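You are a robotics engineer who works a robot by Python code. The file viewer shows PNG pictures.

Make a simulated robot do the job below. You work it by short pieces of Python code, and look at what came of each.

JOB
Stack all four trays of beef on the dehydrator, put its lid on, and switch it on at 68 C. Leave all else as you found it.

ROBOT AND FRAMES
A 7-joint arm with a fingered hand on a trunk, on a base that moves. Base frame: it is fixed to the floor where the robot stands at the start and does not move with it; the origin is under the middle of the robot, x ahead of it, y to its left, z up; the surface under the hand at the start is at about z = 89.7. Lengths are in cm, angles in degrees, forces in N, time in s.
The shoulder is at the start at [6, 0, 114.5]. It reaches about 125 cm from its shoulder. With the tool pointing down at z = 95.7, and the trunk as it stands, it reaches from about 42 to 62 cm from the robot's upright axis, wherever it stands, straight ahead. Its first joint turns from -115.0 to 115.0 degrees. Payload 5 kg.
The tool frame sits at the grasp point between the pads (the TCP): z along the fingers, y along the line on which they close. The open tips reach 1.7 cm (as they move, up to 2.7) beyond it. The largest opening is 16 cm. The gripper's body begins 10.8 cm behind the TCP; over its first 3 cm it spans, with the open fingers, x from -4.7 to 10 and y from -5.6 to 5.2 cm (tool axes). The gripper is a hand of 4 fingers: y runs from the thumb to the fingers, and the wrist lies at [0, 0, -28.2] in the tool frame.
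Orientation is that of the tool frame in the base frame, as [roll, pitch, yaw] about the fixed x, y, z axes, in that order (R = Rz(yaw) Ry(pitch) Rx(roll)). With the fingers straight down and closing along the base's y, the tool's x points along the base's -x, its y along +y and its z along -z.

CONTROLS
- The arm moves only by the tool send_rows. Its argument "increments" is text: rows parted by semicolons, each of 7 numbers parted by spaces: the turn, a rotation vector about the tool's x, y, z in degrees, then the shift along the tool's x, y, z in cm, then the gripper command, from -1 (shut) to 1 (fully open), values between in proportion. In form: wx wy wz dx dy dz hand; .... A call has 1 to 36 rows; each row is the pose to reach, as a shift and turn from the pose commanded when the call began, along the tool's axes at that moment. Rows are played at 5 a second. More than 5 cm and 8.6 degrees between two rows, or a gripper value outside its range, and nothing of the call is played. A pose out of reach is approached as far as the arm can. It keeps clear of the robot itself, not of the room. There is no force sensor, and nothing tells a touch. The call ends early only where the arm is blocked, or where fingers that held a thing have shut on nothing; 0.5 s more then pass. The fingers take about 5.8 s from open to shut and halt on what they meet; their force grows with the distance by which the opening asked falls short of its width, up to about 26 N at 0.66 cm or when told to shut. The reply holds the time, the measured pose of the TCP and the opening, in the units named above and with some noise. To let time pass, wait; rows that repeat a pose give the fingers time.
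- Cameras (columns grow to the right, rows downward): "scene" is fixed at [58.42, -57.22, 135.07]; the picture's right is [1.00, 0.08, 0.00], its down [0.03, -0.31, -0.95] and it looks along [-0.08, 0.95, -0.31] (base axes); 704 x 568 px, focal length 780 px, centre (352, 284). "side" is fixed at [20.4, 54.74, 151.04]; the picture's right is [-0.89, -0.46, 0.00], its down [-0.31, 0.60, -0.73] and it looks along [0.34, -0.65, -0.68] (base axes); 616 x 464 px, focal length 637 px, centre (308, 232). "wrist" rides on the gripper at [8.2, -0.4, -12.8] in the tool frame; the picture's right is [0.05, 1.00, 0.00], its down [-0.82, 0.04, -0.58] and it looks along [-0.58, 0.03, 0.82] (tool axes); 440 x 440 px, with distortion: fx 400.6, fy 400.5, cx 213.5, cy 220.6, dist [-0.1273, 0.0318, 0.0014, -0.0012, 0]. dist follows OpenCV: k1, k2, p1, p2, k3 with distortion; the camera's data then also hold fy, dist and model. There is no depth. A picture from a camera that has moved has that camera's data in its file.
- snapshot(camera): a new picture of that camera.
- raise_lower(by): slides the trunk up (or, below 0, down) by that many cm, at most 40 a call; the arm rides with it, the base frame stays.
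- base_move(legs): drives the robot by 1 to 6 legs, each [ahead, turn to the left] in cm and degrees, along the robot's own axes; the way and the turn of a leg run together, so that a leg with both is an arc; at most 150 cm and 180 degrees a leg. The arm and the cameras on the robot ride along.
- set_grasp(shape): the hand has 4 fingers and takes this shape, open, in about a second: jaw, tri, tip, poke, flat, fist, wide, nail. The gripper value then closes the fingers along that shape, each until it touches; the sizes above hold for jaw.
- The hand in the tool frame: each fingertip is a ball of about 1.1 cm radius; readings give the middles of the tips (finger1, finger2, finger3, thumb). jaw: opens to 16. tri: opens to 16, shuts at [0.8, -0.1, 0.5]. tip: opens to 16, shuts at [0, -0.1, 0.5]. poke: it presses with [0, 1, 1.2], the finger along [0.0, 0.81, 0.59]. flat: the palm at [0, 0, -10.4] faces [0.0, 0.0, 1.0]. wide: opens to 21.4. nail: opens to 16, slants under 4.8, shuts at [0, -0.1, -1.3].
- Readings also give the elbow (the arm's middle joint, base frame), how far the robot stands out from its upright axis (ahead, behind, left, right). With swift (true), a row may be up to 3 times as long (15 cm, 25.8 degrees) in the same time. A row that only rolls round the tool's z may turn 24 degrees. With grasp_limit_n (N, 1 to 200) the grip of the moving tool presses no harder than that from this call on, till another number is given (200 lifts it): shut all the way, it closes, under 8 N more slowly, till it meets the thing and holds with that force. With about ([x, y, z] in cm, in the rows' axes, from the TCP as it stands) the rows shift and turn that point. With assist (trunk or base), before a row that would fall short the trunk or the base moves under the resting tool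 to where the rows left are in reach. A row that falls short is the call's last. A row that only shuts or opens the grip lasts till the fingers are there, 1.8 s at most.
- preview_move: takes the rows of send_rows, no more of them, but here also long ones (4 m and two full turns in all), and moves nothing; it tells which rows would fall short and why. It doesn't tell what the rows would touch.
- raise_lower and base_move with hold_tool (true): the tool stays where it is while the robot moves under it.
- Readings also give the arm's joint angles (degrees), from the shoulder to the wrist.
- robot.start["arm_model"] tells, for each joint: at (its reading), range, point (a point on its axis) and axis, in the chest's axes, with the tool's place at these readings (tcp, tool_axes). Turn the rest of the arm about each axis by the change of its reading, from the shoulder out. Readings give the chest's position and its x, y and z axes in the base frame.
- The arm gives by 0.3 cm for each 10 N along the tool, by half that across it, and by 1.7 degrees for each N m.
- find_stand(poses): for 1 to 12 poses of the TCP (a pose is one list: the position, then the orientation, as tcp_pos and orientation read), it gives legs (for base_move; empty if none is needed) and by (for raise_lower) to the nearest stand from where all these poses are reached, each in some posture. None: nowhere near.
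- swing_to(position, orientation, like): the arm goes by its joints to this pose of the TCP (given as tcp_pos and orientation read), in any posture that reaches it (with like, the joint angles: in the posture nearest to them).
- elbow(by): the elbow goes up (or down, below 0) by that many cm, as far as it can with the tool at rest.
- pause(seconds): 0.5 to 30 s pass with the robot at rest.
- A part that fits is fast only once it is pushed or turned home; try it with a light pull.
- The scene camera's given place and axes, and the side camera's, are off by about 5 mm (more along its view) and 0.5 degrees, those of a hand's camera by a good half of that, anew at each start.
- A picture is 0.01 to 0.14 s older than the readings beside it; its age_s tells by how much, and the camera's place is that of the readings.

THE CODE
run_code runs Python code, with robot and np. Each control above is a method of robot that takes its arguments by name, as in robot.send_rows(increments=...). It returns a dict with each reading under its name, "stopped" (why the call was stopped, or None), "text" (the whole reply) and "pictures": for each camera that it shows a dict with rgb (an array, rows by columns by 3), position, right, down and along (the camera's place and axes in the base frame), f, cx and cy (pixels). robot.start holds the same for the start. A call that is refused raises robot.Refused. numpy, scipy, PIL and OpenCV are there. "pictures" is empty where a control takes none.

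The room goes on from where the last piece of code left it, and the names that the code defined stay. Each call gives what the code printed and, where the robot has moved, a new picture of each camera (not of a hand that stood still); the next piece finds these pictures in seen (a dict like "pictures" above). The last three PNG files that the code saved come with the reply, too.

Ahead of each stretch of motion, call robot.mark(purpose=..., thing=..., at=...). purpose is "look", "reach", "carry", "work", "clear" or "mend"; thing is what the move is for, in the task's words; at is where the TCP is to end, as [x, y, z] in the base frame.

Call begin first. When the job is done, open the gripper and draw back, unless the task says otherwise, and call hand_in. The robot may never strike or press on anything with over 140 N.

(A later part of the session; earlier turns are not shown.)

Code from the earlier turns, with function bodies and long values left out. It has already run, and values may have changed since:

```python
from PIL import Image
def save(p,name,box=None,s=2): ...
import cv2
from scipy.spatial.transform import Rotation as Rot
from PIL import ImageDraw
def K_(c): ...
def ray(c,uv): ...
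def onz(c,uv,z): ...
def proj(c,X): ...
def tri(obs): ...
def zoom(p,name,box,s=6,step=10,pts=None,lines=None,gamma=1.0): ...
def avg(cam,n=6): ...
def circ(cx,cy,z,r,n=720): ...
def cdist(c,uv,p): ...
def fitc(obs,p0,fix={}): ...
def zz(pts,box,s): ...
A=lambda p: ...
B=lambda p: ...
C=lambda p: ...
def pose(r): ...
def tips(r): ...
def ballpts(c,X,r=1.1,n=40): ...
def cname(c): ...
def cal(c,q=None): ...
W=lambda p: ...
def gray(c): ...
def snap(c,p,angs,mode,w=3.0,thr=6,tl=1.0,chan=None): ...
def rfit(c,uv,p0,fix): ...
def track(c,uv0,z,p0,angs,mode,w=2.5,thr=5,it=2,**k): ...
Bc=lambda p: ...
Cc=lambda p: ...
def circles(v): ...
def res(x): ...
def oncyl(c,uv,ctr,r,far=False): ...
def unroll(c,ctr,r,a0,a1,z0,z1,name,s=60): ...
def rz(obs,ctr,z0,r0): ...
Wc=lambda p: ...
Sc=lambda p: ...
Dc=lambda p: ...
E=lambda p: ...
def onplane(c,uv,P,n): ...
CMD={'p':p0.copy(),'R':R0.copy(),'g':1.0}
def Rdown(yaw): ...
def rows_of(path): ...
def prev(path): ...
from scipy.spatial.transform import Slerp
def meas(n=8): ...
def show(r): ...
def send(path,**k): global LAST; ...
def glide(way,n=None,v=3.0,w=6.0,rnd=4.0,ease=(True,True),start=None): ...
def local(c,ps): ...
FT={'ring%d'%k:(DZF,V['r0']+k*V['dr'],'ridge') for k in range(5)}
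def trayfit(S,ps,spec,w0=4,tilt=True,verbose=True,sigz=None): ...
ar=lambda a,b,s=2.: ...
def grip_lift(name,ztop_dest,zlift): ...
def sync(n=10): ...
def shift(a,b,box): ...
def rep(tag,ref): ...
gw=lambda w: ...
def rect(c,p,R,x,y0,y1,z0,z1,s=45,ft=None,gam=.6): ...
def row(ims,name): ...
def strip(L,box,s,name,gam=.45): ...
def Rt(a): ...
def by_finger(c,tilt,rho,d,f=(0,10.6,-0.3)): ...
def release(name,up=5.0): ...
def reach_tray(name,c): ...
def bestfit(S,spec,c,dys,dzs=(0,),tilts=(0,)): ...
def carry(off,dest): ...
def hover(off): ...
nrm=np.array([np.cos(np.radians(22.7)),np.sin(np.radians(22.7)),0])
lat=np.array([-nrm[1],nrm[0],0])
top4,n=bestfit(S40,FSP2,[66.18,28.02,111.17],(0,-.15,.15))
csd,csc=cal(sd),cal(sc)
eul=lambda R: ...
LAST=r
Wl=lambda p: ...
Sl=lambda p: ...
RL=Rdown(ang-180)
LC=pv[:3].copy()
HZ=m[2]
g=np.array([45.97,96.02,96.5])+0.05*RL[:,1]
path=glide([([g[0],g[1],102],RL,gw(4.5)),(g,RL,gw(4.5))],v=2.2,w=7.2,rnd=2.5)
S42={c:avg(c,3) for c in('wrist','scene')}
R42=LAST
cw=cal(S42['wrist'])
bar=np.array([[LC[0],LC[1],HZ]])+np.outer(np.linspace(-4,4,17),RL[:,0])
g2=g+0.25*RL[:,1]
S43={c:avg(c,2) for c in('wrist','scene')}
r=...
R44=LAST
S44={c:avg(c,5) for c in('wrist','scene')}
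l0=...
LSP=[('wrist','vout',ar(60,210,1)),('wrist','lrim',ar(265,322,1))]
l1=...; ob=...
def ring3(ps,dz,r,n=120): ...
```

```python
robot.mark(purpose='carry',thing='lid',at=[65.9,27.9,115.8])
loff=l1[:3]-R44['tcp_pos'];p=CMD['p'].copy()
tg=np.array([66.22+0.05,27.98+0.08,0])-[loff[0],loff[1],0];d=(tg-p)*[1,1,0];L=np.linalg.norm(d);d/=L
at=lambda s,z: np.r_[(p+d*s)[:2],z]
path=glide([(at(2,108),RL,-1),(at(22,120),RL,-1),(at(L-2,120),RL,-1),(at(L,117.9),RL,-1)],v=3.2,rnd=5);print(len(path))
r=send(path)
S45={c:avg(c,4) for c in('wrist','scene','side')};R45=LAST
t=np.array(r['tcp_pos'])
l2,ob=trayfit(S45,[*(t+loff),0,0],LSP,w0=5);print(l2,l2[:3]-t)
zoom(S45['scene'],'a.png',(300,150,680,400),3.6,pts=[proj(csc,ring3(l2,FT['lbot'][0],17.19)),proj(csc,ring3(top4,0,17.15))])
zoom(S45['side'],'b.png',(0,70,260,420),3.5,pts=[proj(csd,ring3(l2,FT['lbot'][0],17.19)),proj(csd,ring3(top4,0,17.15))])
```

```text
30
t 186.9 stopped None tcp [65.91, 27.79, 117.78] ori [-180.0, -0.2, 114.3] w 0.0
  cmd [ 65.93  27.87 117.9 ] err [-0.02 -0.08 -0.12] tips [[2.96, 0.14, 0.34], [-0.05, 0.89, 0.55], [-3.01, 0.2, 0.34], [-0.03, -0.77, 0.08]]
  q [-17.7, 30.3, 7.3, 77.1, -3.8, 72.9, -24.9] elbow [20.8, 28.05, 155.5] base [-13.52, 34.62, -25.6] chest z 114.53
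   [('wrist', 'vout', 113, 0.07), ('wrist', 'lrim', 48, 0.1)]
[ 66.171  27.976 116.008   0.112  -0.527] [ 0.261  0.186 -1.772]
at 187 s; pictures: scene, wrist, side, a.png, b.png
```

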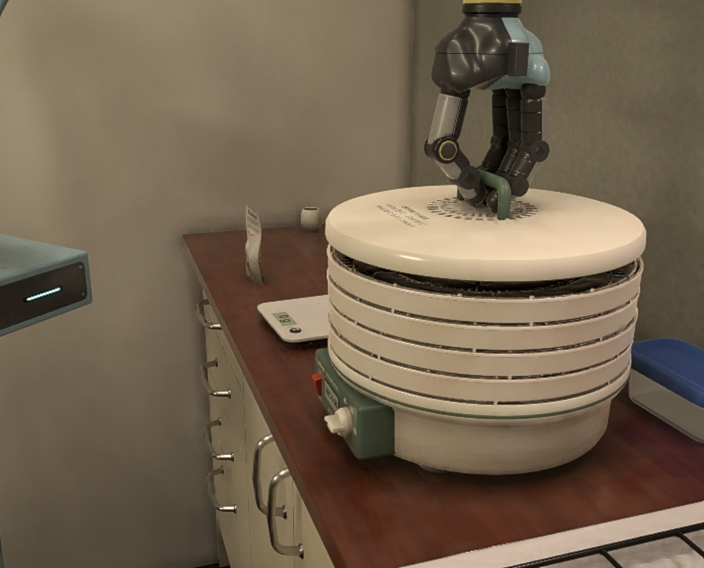

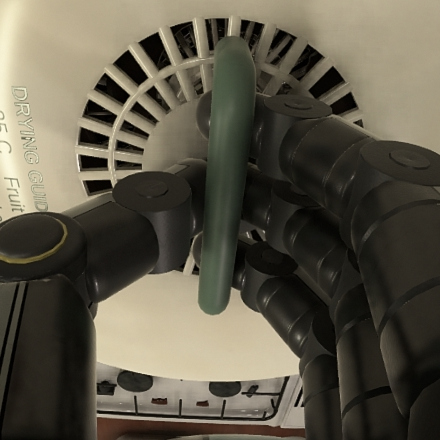

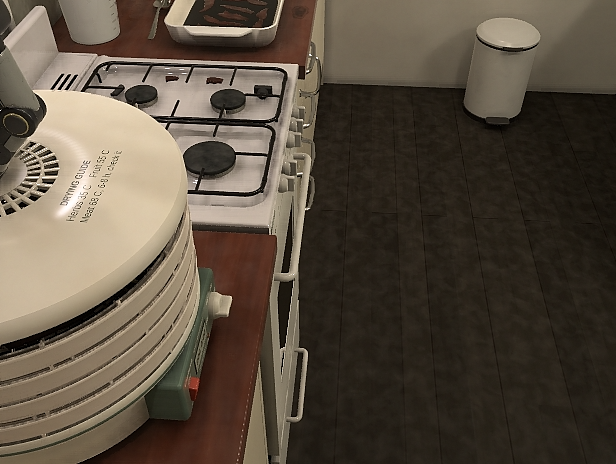

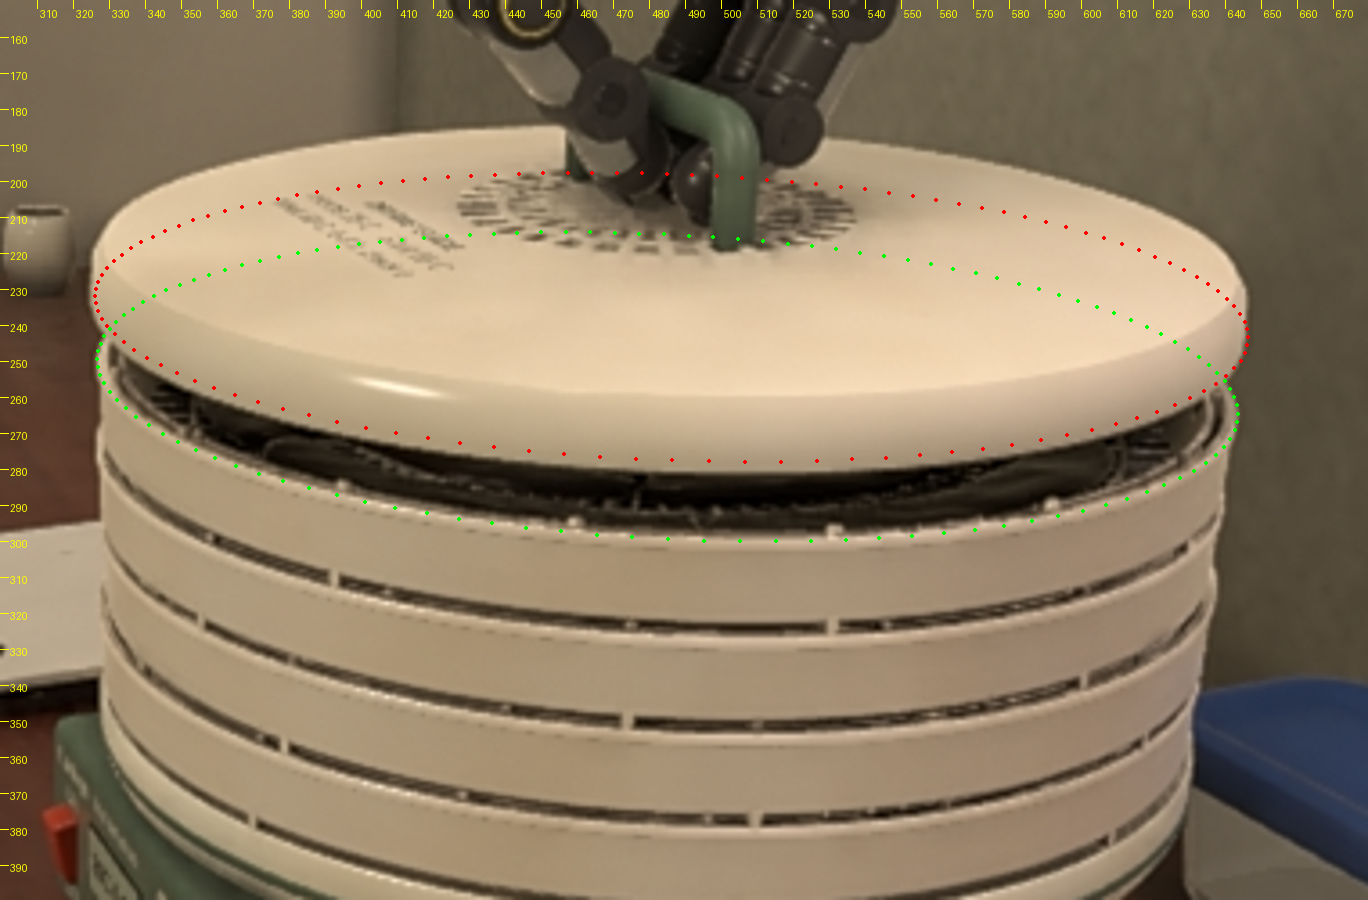

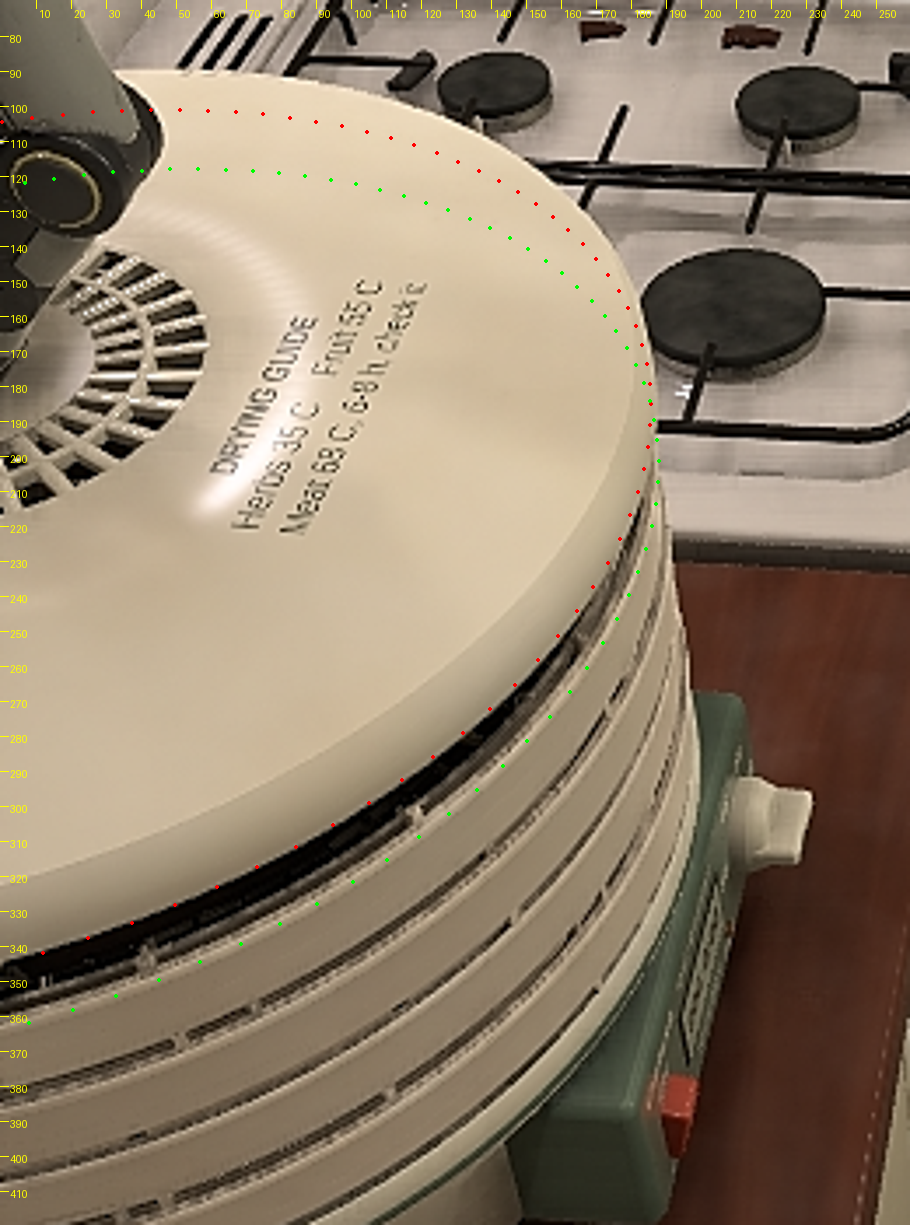

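```python
FT['lbot']=(-2.85,17.17,'out-')
LF=[('side','vout',ar(150,270,1.5)),('side','lbot',ar(125,190,1)),('scene','lbot',ar(205,320,1)),('side','lrim',ar(235,330,2)),('scene','lrim',ar(20,60,2))]
l3,ob=trayfit(S45,l2,LF,w0=2.5);print(l3)
bc=ring3(l3,-2.85,17).mean(0);print(bc)
dxy=np.array([66.21,27.98])-bc[:2];print(dxy)
if np.linalg.norm(dxy)<0.5:
    p=CMD['p']+[dxy[0],dxy[1],0]
    r=send(glide([(p+[0,0,-.7],RL,-1),(p+[0,0,-2.35],RL,-1)],n=7,rnd=.3))
S46={c:avg(c,3) for c in('wrist','scene','side')};t=np.array(r['tcp_pos'])
l4,n=bestfit(S46,LF,[66.2,28,114.1],(0,),(-.3,0,.3,.6));print(l4,n,l4[:3]-t)
zoom(S46['scene'],'a.png',(300,150,680,400),3.6)
```

```text
[('side', 'vout', 50, 0.6), ('side', 'lbot', 51, 0.18), ('scene', 'lbot', 115, 0.1), ('side', 'lrim', 34, 0.18), ('scene', 'lrim', 20, 0.32)]
[ 66.125  27.74  116.057   0.587  -0.689]
[ 66.15927073  27.76919727 113.20735563]
[0.05072927 0.21080273]
t 188.4 stopped None tcp [66.05, 28.06, 115.95] ori [179.9, -0.1, 114.3] w 0.0
  cmd [ 65.98  28.08 115.55] err [ 0.07 -0.02  0.4 ] tips [[2.96, 0.14, 0.34], [-0.05, 0.89, 0.55], [-3.01, 0.2, 0.34], [-0.03, -0.77, 0.08]]
  q [-18.0, 30.9, 7.4, 78.7, -4.0, 70.7, -24.5] elbow [21.13, 28.48, 154.92] base [-13.53, 34.62, -25.6] chest z 114.55
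[ 66.279  27.934 113.851  -0.189  -0.375] 190 [ 0.229 -0.126 -2.099]
at 188 s; pictures: scene, wrist, side, a.png
```

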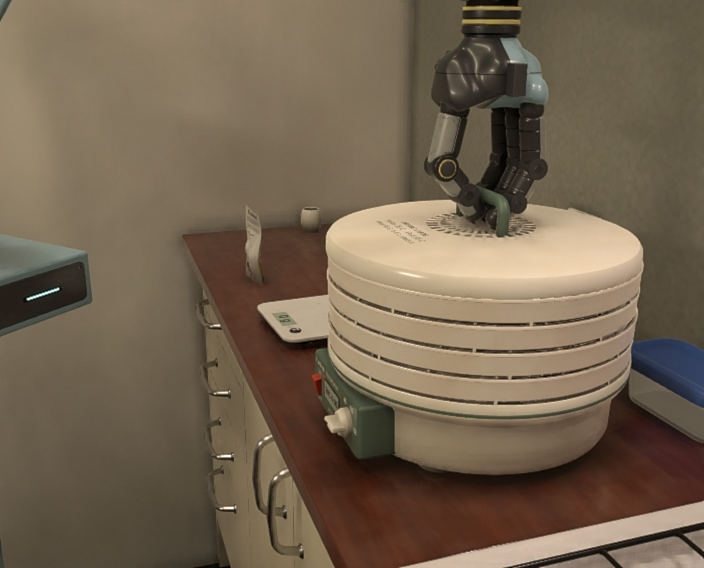

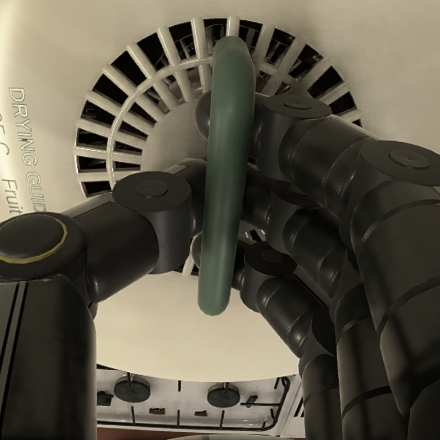

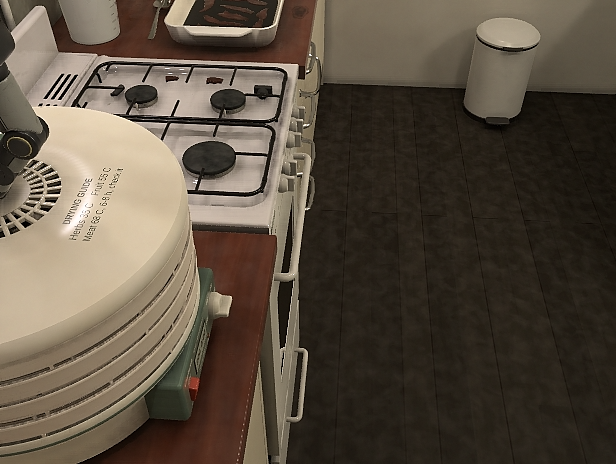

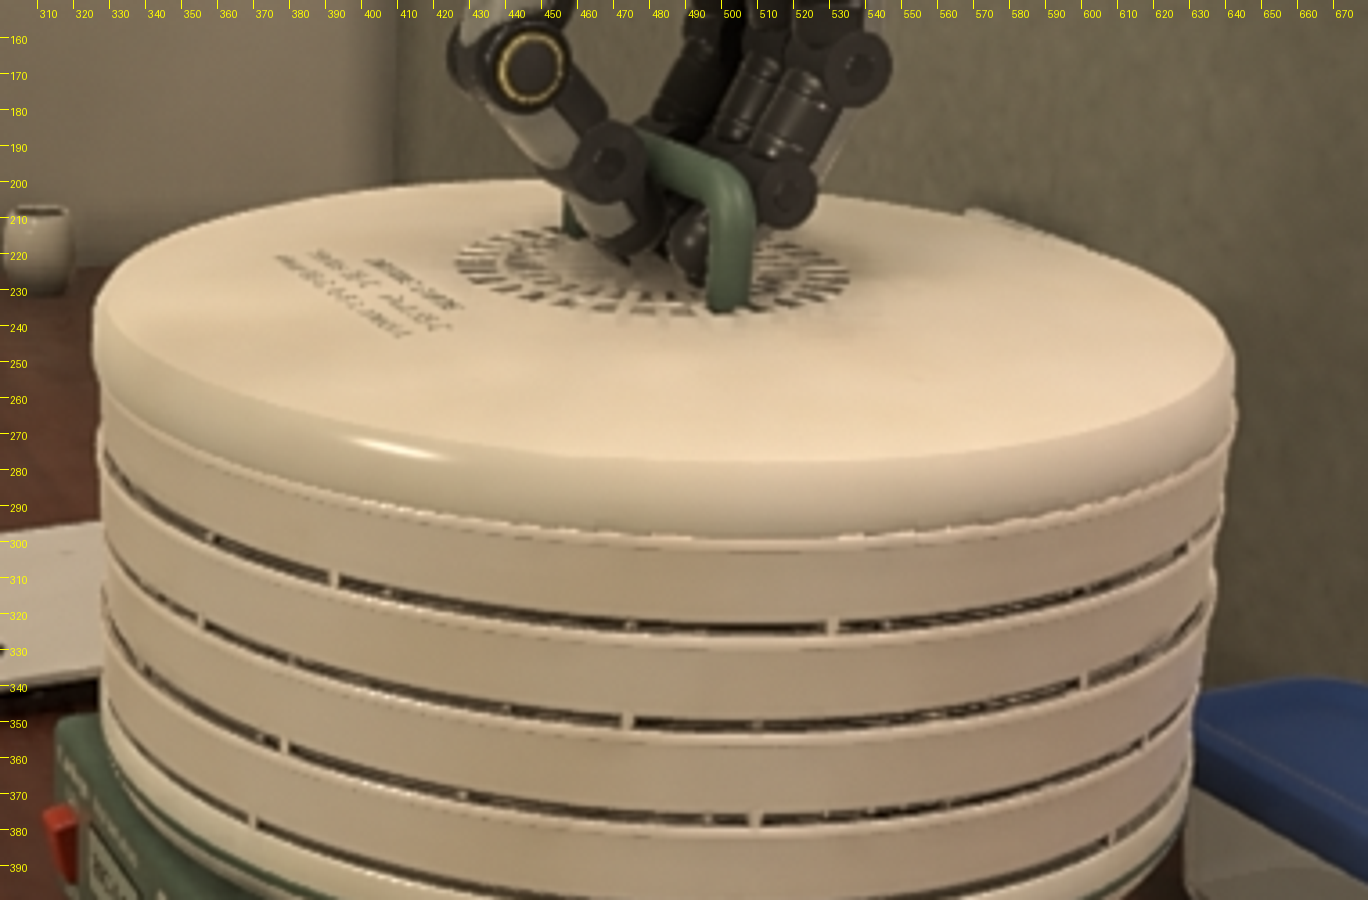

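```python
p=CMD['p'].copy()
robot.mark(purpose='clear',thing='lid',at=(p+[0,0,6.5]).round(1).tolist())
path=[(p+[0,0,dz],RL,gw(5)) for dz in(.3,.42,.46,.5,.54,.58,.62,.66,.7)]
path+=glide([(p+[0,0,6.5],RL,gw(5))],n=5,start=path[-1])
r=send(path)
S47={c:avg(c,10) for c in('wrist','scene','side')};R47=LAST
print(bestfit(S47,LF,[66.2,28,114.0],(0,),(-.2,0,.2)))
print(trayfit(S47,[66.25,28,114.1,0,0],[('wrist','vout',ar(0,360,1)),('wrist','lrim',ar(240,350,1))],w0=4)[0])
kt,e=tri([(csd,A((920,505))),(csc,B((115,615)))]);print('knob tip',kt,e,kt@np.c_[nrm,lat])
rk,e=tri([(csd,A((790,812))),(csc,B((52,428)))]);print('rocker top',rk,e,rk@np.c_[nrm,lat])
c1,e=tri([(csd,A((845,358))),(csc,B((236,553)))]);print('panel corner R',c1,e,c1@np.c_[nrm,lat])
c1,e=tri([(csd,A((722,830))),(csc,B((64,322)))]);print('panel corner L',c1,e,c1@np.c_[nrm,lat])
def panel(c,n0,l0=9,l1=-8,z0=91,z1=99.5,s=75,gam=.7,N=None,Lt=None):
    N=nrm if N is None else N;Lt=lat if Lt is None else Lt
    l=np.arange(l0,l1,-1/s);z=np.arange(z1,z0,-1/s);Lg,Z=np.meshgrid(l,z)
    X=n0*N+Lg[...,None]*Lt+Z[...,None]*np.array([0,0,1.])
    uv=proj(cal(c),X.reshape(-1,3)).reshape(*Lg.shape,2).astype(np.float32)
    a=cv2.remap(c['rgb'],uv[...,0],uv[...,1],cv2.INTER_CUBIC);im=Image.fromarray((255*(a/255.)**gam).astype(np.uint8));d=ImageDraw.Draw(im)
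    for k in range(int(np.ceil(l1)),int(np.floor(l0))+1): d.line([(l0-k)*s,0,(l0-k)*s,6],fill=(255,255,0));d.text(((l0-k)*s+2,6),str(k),fill=(255,255,0))
    for k in range(int(np.ceil(z0)),int(z1)+1): d.line([0,(z1-k)*s,6,(z1-k)*s],fill=(255,255,0));d.text((8,(z1-k)*s-4),str(k),fill=(255,255,0))
    return im
panel(S47['scene'],55.0).save('a.png');zoom(S47['scene'],'b.png',(305,345,385,465),9,gamma=.7);zoom(S47['side'],'c.png',(165,260,245,425),7,gamma=.7)
```

```text
t 191.7 stopped None tcp [65.9, 27.99, 122.05] ori [179.9, -0.2, 114.3] w 4.97
  cmd [ 65.98  28.08 122.05] err [-0.08 -0.09 -0.  ] tips [[3.04, 3.54, 0.58], [0.09, 3.52, 0.58], [-3.04, 3.45, 0.58], [-0.01, -3.78, 0.39]]
  q [-17.8, 29.4, 7.6, 73.4, -3.8, 77.5, -24.8] elbow [19.97, 28.41, 155.79] base [-13.52, 34.62, -25.6] chest z 114.53
(array([ 66.259,  27.942, 113.858,  -0.194,  -0.377]), np.int64(184))
   [('wrist', 'vout', 193, 0.12), ('wrist', 'lrim', 74, 0.1)]
[ 66.046  28.344 114.157   0.225   0.075]
knob tip [50.32499607 16.08137656 95.03752429] [array([-0.3, -0.1]), array([-0.3,  0.1])] [52.63262611 -4.58503766]
rocker top [47.43241621 26.53062922 95.47744083] [array([0.6, 0.2]), array([ 0.5, -0.2])] [53.99654075  6.17105997]
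panel corner R [53.64128053 14.3634519  97.89438472] [array([0., 0.]), array([ 0., -0.])] [55.02906733 -7.4496628 ]
panel corner L [47.48629014 28.90385819 97.84106283] [array([0.2, 0.1]), array([ 0.2, -0.1])] [54.9620849   8.33966382]
at 192 s; pictures: scene, wrist, side, a.png, b.png, c.png
```

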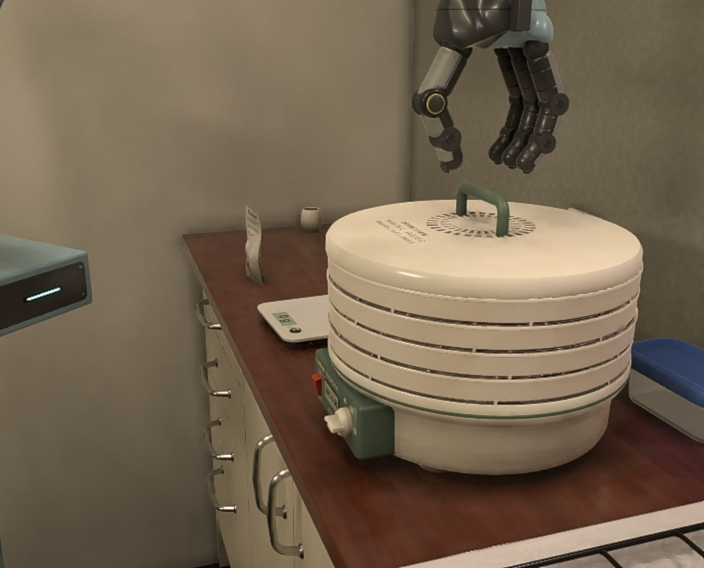

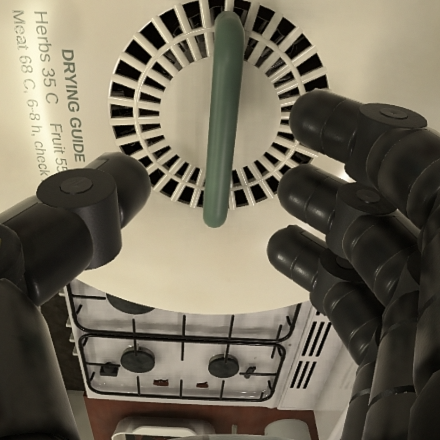

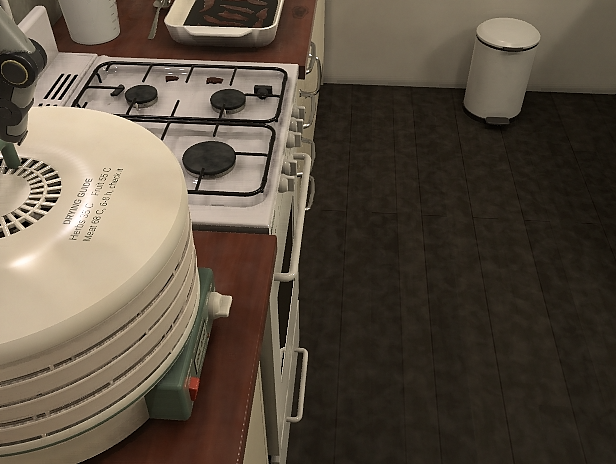

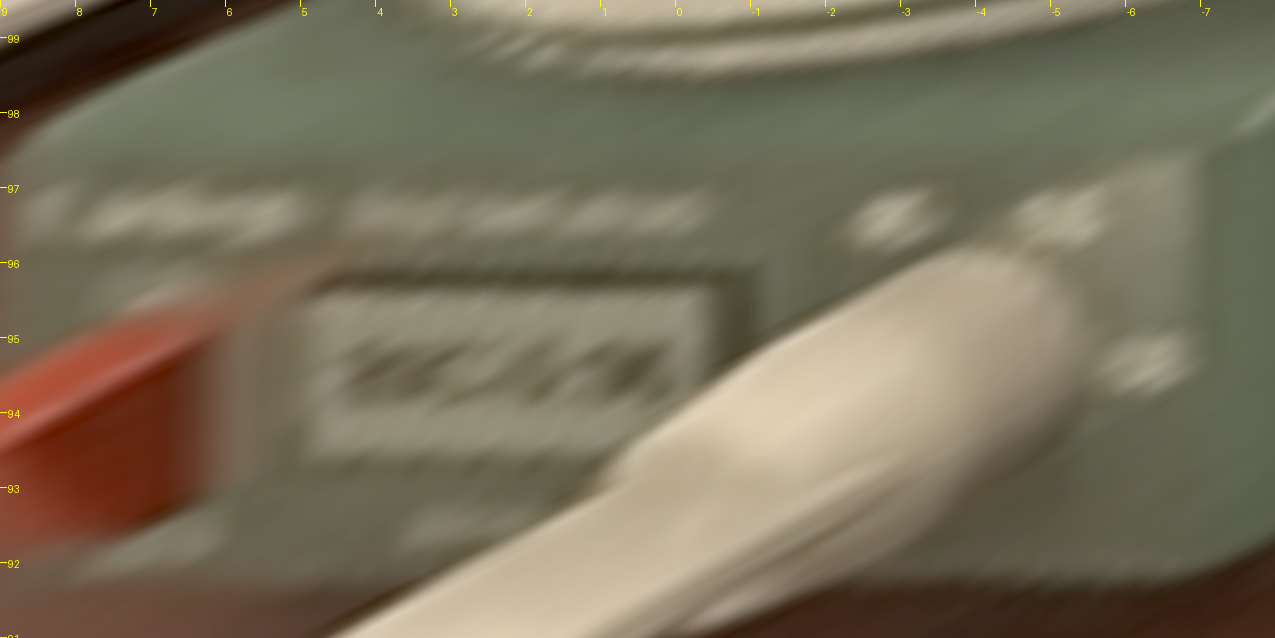

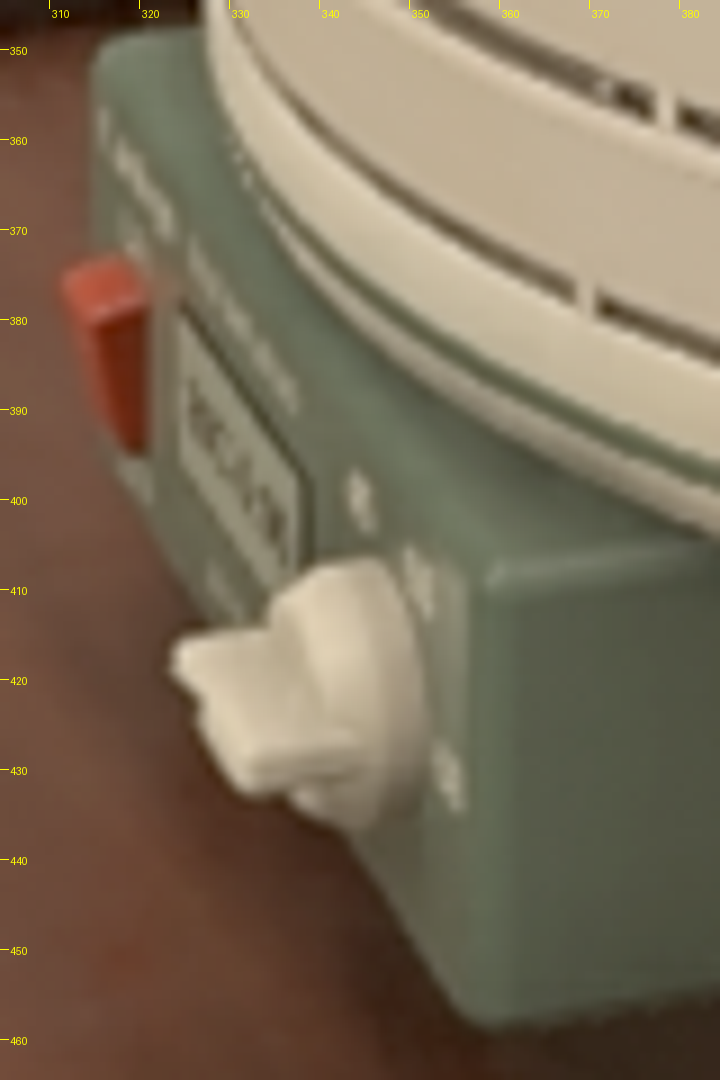

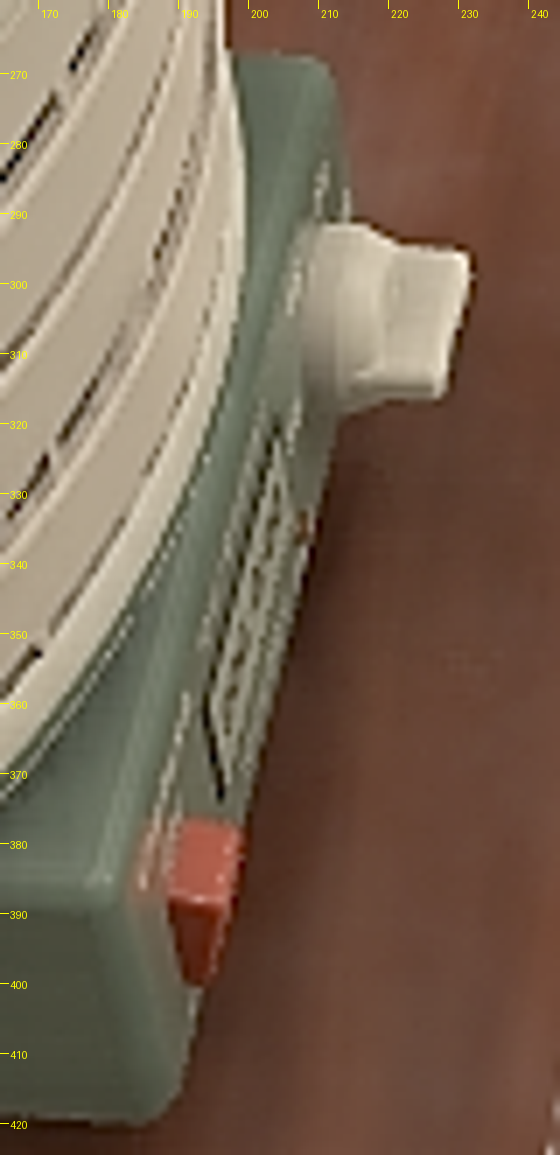

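```python
UP=np.array([0,0,1.])
def NL(n,l,z): return n*nrm+l*lat+z*UP
def nl(X): return (np.atleast_2d(X)@np.c_[nrm,lat,UP]).round(2)
def Rh(pitch,yaw=0,roll=0):
    R=np.c_[UP,-lat,nrm]
    return Rot.from_rotvec(np.radians(yaw)*UP).as_matrix()@Rot.from_rotvec(np.radians(pitch)*lat).as_matrix()@R@Rot.from_euler('z',roll,degrees=True).as_matrix()
print(np.linalg.det(Rh(10)),Rh(10)[:,2])
Rmid=Slerp([0,1],Rot.from_matrix([RL,Rh(12,10)]))(0.55).as_matrix()
way=[(NL(46,-2,120),Rmid,1),(NL(44,-3.5,95),Rh(12,10),1)]
print(prev(way+[(NL(52,-3.6,93.4),Rh(20,15),1),(NL(52,-5.5,96.6),Rh(20,15),1),(NL(53,6.5,95.5),Rh(20,15),1)]))
print('counter z',[ (z,onz(csc,[B((240,755))],z)[0].round(1).tolist()) for z in(90,91)], tri([(csd,A((755,958))),(csc,zz([(100,470)],(305,345),9)[0])]))
print('counter corner',nl(onz(csd,[A((1103,225))],90.1)))
```

```text
1.0000000000000002 [ 0.90852266  0.38004326 -0.17364818]
every row is in reach
fingertips at the last pose, as now bent (base frame): [[49.8, 24.7, 98.1], [49.0, 24.0, 95.3], [48.2, 23.4, 92.5], [44.4, 29.7, 95.3]]
counter z [(90, [53.6, 17.8, 90.0]), (91, [53.7, 16.2, 91.0])] (array([47.50812404, 28.73656124, 91.75368149]), [array([0.7, 0.2]), array([ 0.6, -0.2])])
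counter corner [[ 49.54 -21.83  90.1 ]]
at 192 s; pictures: scene, wrist, side
```

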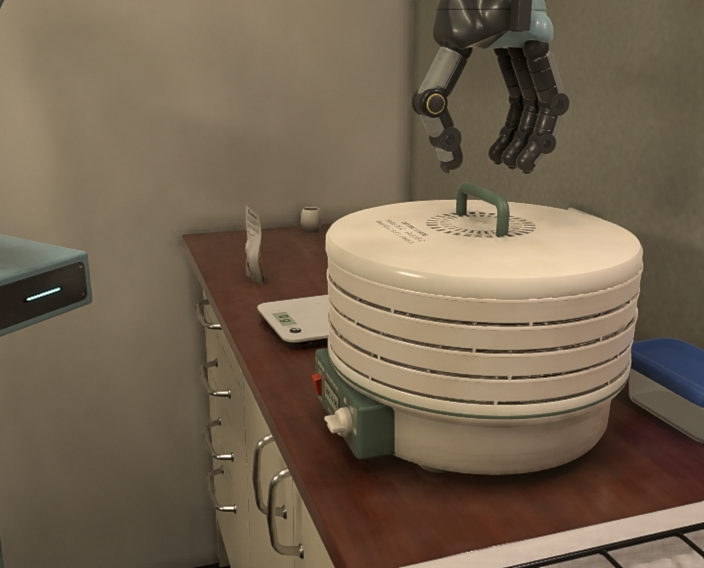

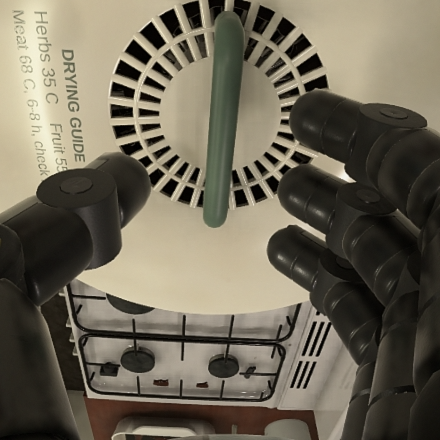

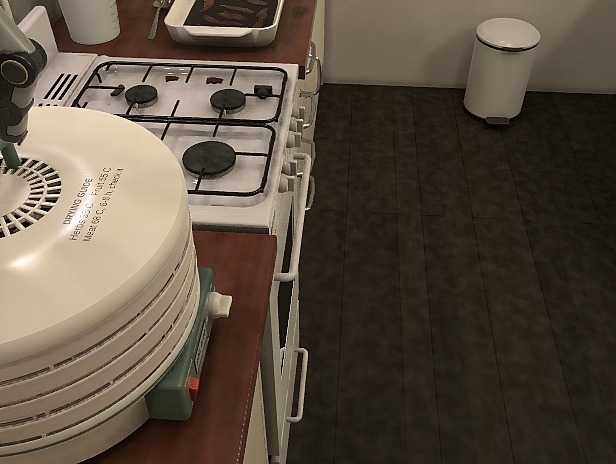

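```python
print(CMD)
print(way)
s=robot.snapshot(camera='scene'); d=robot.snapshot(camera='side')
from PIL import Image
Image.fromarray(s['pictures']['scene']['rgb']).save('a.png')
Image.fromarray(d['pictures']['side']['rgb']).save('b.png')
print(s['text'])
```

```text
{'p': array([ 65.98472927,  28.08080273, 122.05      ]), 'R': array([[-0.41093777,  0.9116634 ,  0.        ],
       [ 0.9116634 ,  0.41093777,  0.        ],
       [ 0.        ,  0.        , -1.        ]]), 'g': -0.5327102803738317}
[(array([ 43.2085642 ,  15.90660177, 120.        ]), array([[ 0.09692251,  0.90232094,  0.42002732],
       [ 0.74188969, -0.34681986,  0.57386032],
       [ 0.66348   ,  0.25599396, -0.70303725]]), 1), (array([41.94234708, 13.75098255, 95.        ]), array([[ 0.17495993,  0.54024032,  0.82312175],
       [ 0.11232228, -0.84151078,  0.52843477],
       [ 0.9781476 , -0.        , -0.20791169]]), 1)]
taken
at 192 s; pictures: a.png, b.png
```

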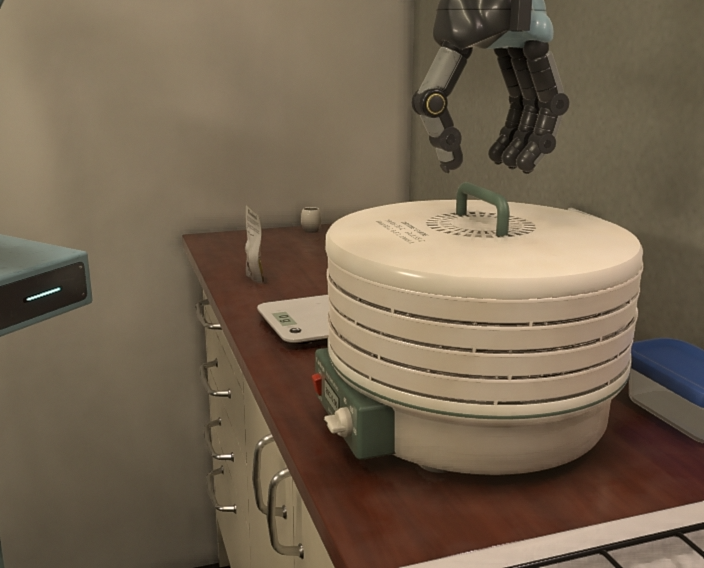

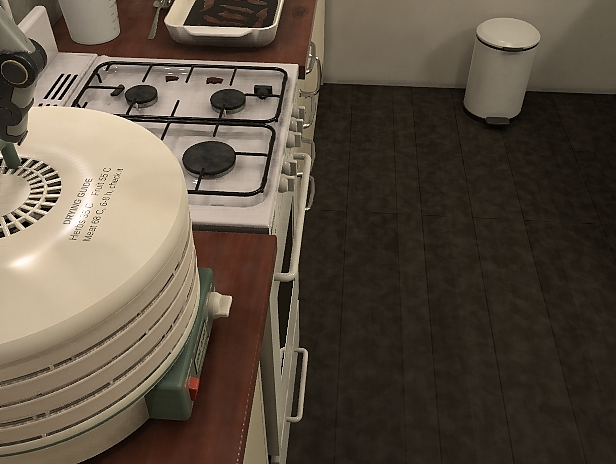

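```python
robot.mark(purpose='reach',thing='temperature knob of the dehydrator',at=[float(x) for x in NL(52.3,-3.7,93.4)])
r=robot.set_grasp(shape='poke');CMD['g']=1;show(r);print(r['text'])
p,R=pose(r)
print(r['fingertips'])
T=tips(r);print(T)
try:
    print(((np.array(T)-p)@R).round(2))
except Exception as e: print(e)
sc=avg('scene',4);zoom(sc,'a.png',(380,0,620,230),4,20,gamma=.6)
```

```text
t 193.3 stopped None tcp [65.92, 27.99, 122.05] ori [179.9, -0.2, 114.3] w 0.0
  cmd [ 65.98  28.08 122.05] err [-0.06 -0.09 -0.  ] tips [[3.02, 1.25, -3.78], [0.0, 1.82, -3.41], [-2.99, 1.28, -3.89], [0.02, 0.26, 0.16]]
  q [-17.8, 29.4, 7.6, 73.4, -3.8, 77.5, -24.8] elbow [19.97, 28.41, 155.79] base [-13.52, 34.62, -25.6] chest z 114.53
time_s: 193.3
tcp_pos: [65.92, 27.99, 122.05]
orientation: [179.9, -0.2, 114.3]
grip_width: 0.0
shape: poke
fingertips: [[3.02, 1.25, -3.78], [0.0, 1.82, -3.41], [-2.99, 1.28, -3.89], [0.02, 0.26, 0.16]]
joint angles: [-17.8, 29.4, 7.6, 73.4, -3.8, 77.5, -24.8]
elbow: [19.97, 28.41, 155.79]
trunk travel left (down, up): [-50.1, 48.9]
robot x, y, heading: [-13.52, 34.62, -25.6]
stands out: [83.2, 31.0, 38.1, 35.0]
chest position: [-13.39, 34.51, 114.53]
chest axes: [[0.9004, -0.435, -0.0001], [0.435, 0.9004, -0.0002], [0.0001, 0.0001, 1.0]]
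[[3.02, 1.25, -3.78], [0.0, 1.82, -3.41], [-2.99, 1.28, -3.89], [0.02, 0.26, 0.16]]
[[ 65.81590665  31.24206581 125.84269463]
 [ 67.57823002  28.7256472  125.46315051]
 [ 68.31641804  25.77648178 125.93176733]
 [ 66.14875959  28.11584402 121.89052481]]
[[ 3.02  1.25 -3.78]
 [ 0.    1.82 -3.41]
 [-2.99  1.28 -3.89]
 [ 0.02  0.26  0.16]]
at 193 s; pictures: scene, wrist, side, a.png
```

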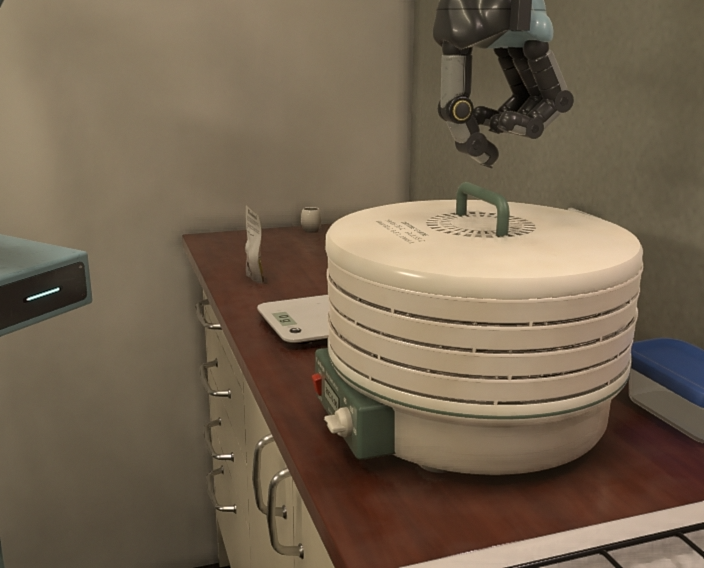

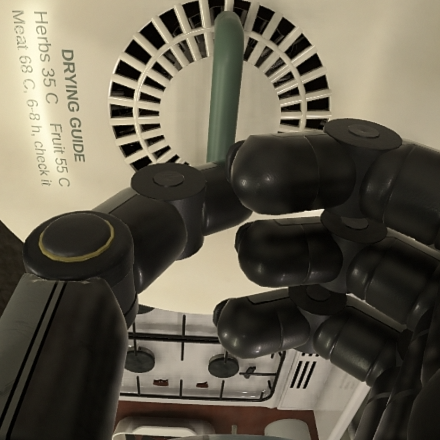

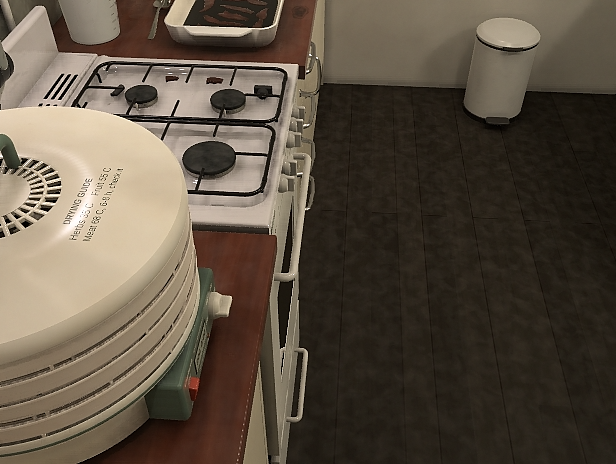

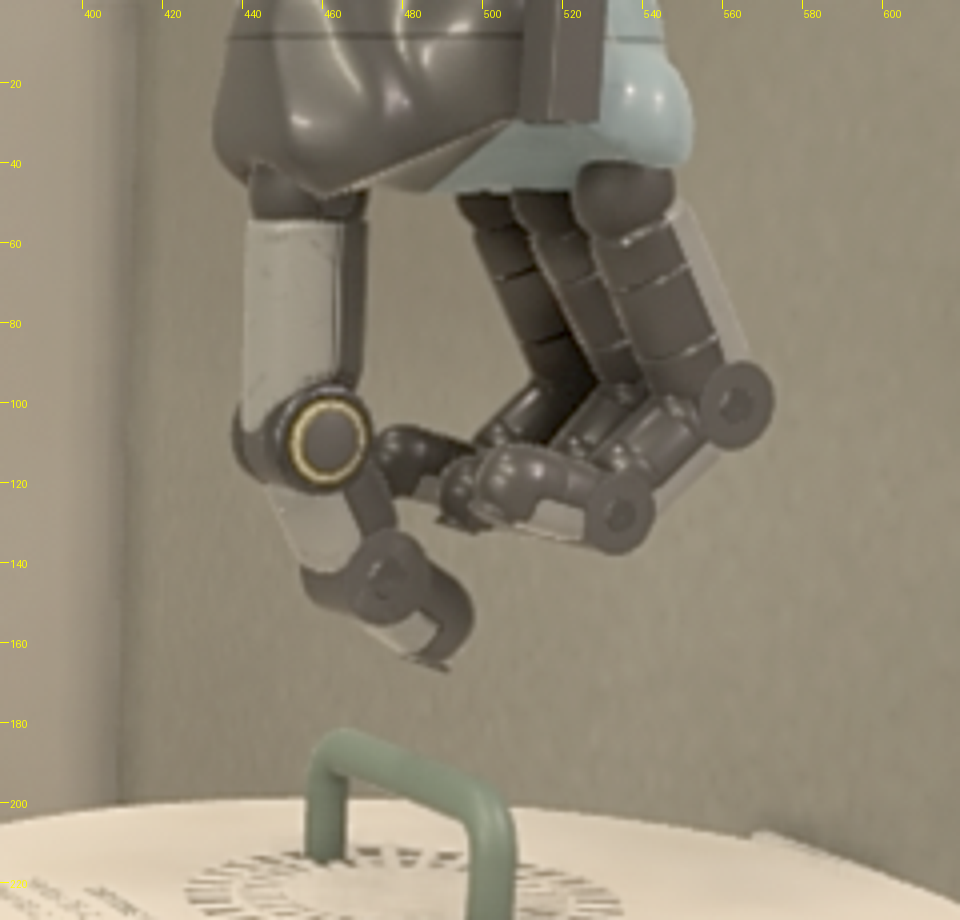

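```python
HS=np.array([[0,.26,.16,1.5],[0,-1.8,-1.35,1.5],[0,-3.8,-5,1.9],[0,-4,-10,2]]+[[x,y,z,1.5] for x in(-3,0,3) for y,z in((1.3,-3.8),(4.3,-3.3),(7.2,-6),(4.5,-11))]+[[x,y,z,1] for x in(-4.7,10) for y in(-5.6,5.2) for z in(-11,-16)]+[[0,0,-22,5],[0,0,-28,5.5]])
def clr(p,R):
    X=p+HS[:,:3]@R.T;r=HS[:,3]
    rr=np.hypot(X[:,0]-66.2,X[:,1]-28)
    d1=np.hypot(np.maximum(rr-17.2,0),np.maximum(np.maximum(X[:,2]-114.2,97.5-X[:,2]),0))-r
    d2=np.hypot(np.maximum(rr-6,0),np.maximum(X[:,2]-118.2,0))-r
    n=X@nrm
    d3=np.hypot(np.maximum(49.4-n,0),np.maximum(X[:,2]-90.1,0))-r
    return round(d1.min(),1),round(d2.min(),1),round(d3.min(),1)
way=[(NL(45,-2,122),Rmid,1),(NL(44,-3.5,95),Rh(12,10),1)]
path=glide(way,v=3,w=6.5,rnd=16)
print(len(path))
for p,R,g in path: print(np.round(nl(p),1),clr(p,R))
print(prev(path))
```

```text
22
[[ 71.2   0.4 122. ]] (np.float64(6.2), np.float64(2.2), np.float64(30.3))
[[ 69.8   0.3 122. ]] (np.float64(6.2), np.float64(2.2), np.float64(30.3))
[[ 67.5   0.1 122. ]] (np.float64(6.2), np.float64(2.2), np.float64(30.3))
[[ 64.7  -0.2 122. ]] (np.float64(6.2), np.float64(2.3), np.float64(30.3))
[[ 61.9  -0.4 122. ]] (np.float64(6.2), np.float64(3.7), np.float64(30.3))
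[[ 59.1  -0.7 122. ]] (np.float64(6.2), np.float64(6.0), np.float64(30.3))
[[ 56.4  -1.  122. ]] (np.float64(6.2), np.float64(8.5), np.float64(30.3))
[[ 53.7  -1.2 121.9]] (np.float64(6.2), np.float64(11.0), np.float64(30.2))
[[ 51.2  -1.5 121.6]] (np.float64(6.5), np.float64(13.3), np.float64(29.9))
[[ 49.   -1.7 120.9]] (np.float64(7.1), np.float64(15.2), np.float64(29.2))
[[ 47.3  -1.9 119.7]] (np.float64(7.5), np.float64(16.6), np.float64(28.1))
[[ 46.1  -2.1 118.1]] (np.float64(7.8), np.float64(17.7), np.float64(26.6))
[[ 45.3  -2.3 115.9]] (np.float64(7.9), np.float64(18.5), np.float64(24.6))
[[ 44.8  -2.5 113.4]] (np.float64(8.2), np.float64(19.2), np.float64(22.2))
[[ 44.6  -2.6 110.7]] (np.float64(8.5), np.float64(19.7), np.float64(19.6))
[[ 44.5  -2.8 107.9]] (np.float64(8.6), np.float64(19.8), np.float64(16.9))
[[ 44.4  -2.9 105. ]] (np.float64(8.8), np.float64(20.0), np.float64(14.1))
[[ 44.3  -3.1 102.1]] (np.float64(8.9), np.float64(20.1), np.float64(11.5))
[[44.2 -3.3 99.3]] (np.float64(9.1), np.float64(20.3), np.float64(9.0))
[[44.1 -3.4 96.9]] (np.float64(9.2), np.float64(20.4), np.float64(7.0))
[[44.  -3.5 95.5]] (np.float64(9.4), np.float64(20.4), np.float64(6.0))
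[[44.  -3.5 95. ]] (np.float64(9.6), np.float64(20.5), np.float64(5.6))
every row is in reach
fingertips at the last pose, as now bent (base frame): [[40.0, 11.0, 98.7], [40.2, 10.5, 95.7], [39.0, 10.3, 92.8], [42.2, 13.6, 95.0]]
at 193 s; pictures: scene, wrist, side
```

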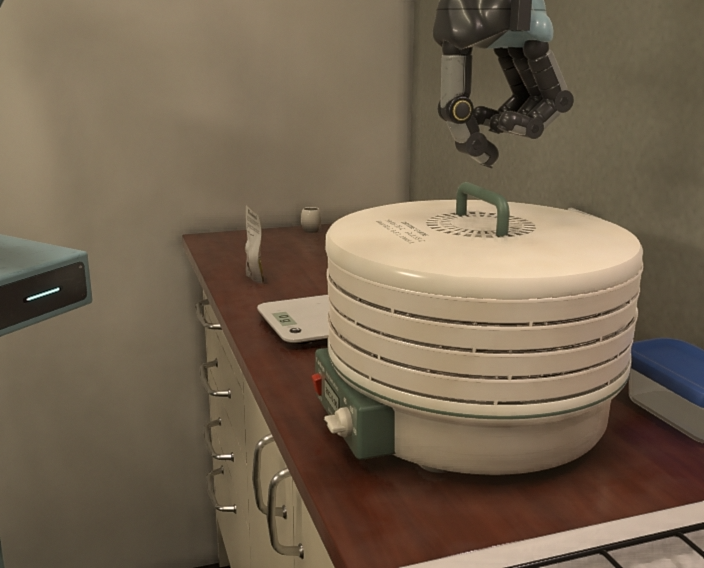

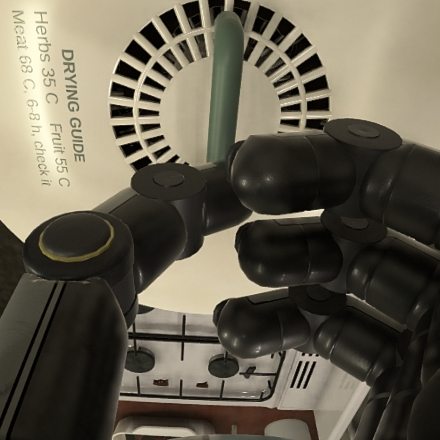

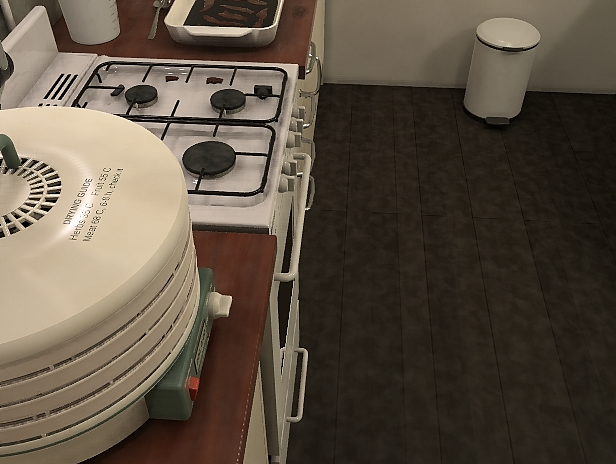

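```python
way=[(NL(45,-2,123),Rmid,1),(NL(44,-3.5,95),Rh(12,10),1)]
path=glide(way,v=3,w=6.5,rnd=16)
r=send(path)
S48={k:avg(k,6) for k in('wrist','scene','side')}
zoom(S48['wrist'],'a.png',(0,0,440,200),3,20,gamma=.8)
```

```text
t 198.0 stopped None tcp [41.79, 13.74, 95.01] ori [178.9, -78.0, 34.0] w 0.0
  cmd [41.94 13.75 95.  ] err [-0.15 -0.01  0.01] tips [[2.97, 1.41, -3.9], [0.0, 1.5, -3.91], [-2.97, 1.33, -4.01], [0.05, -0.03, 0.37]]
  q [28.4, 44.7, 3.2, 135.4, 95.3, 75.6, -90.5] elbow [14.62, 1.22, 147.01] base [-13.53, 34.62, -25.6] chest z 114.5
at 198 s; pictures: scene, wrist, side, a.png
```

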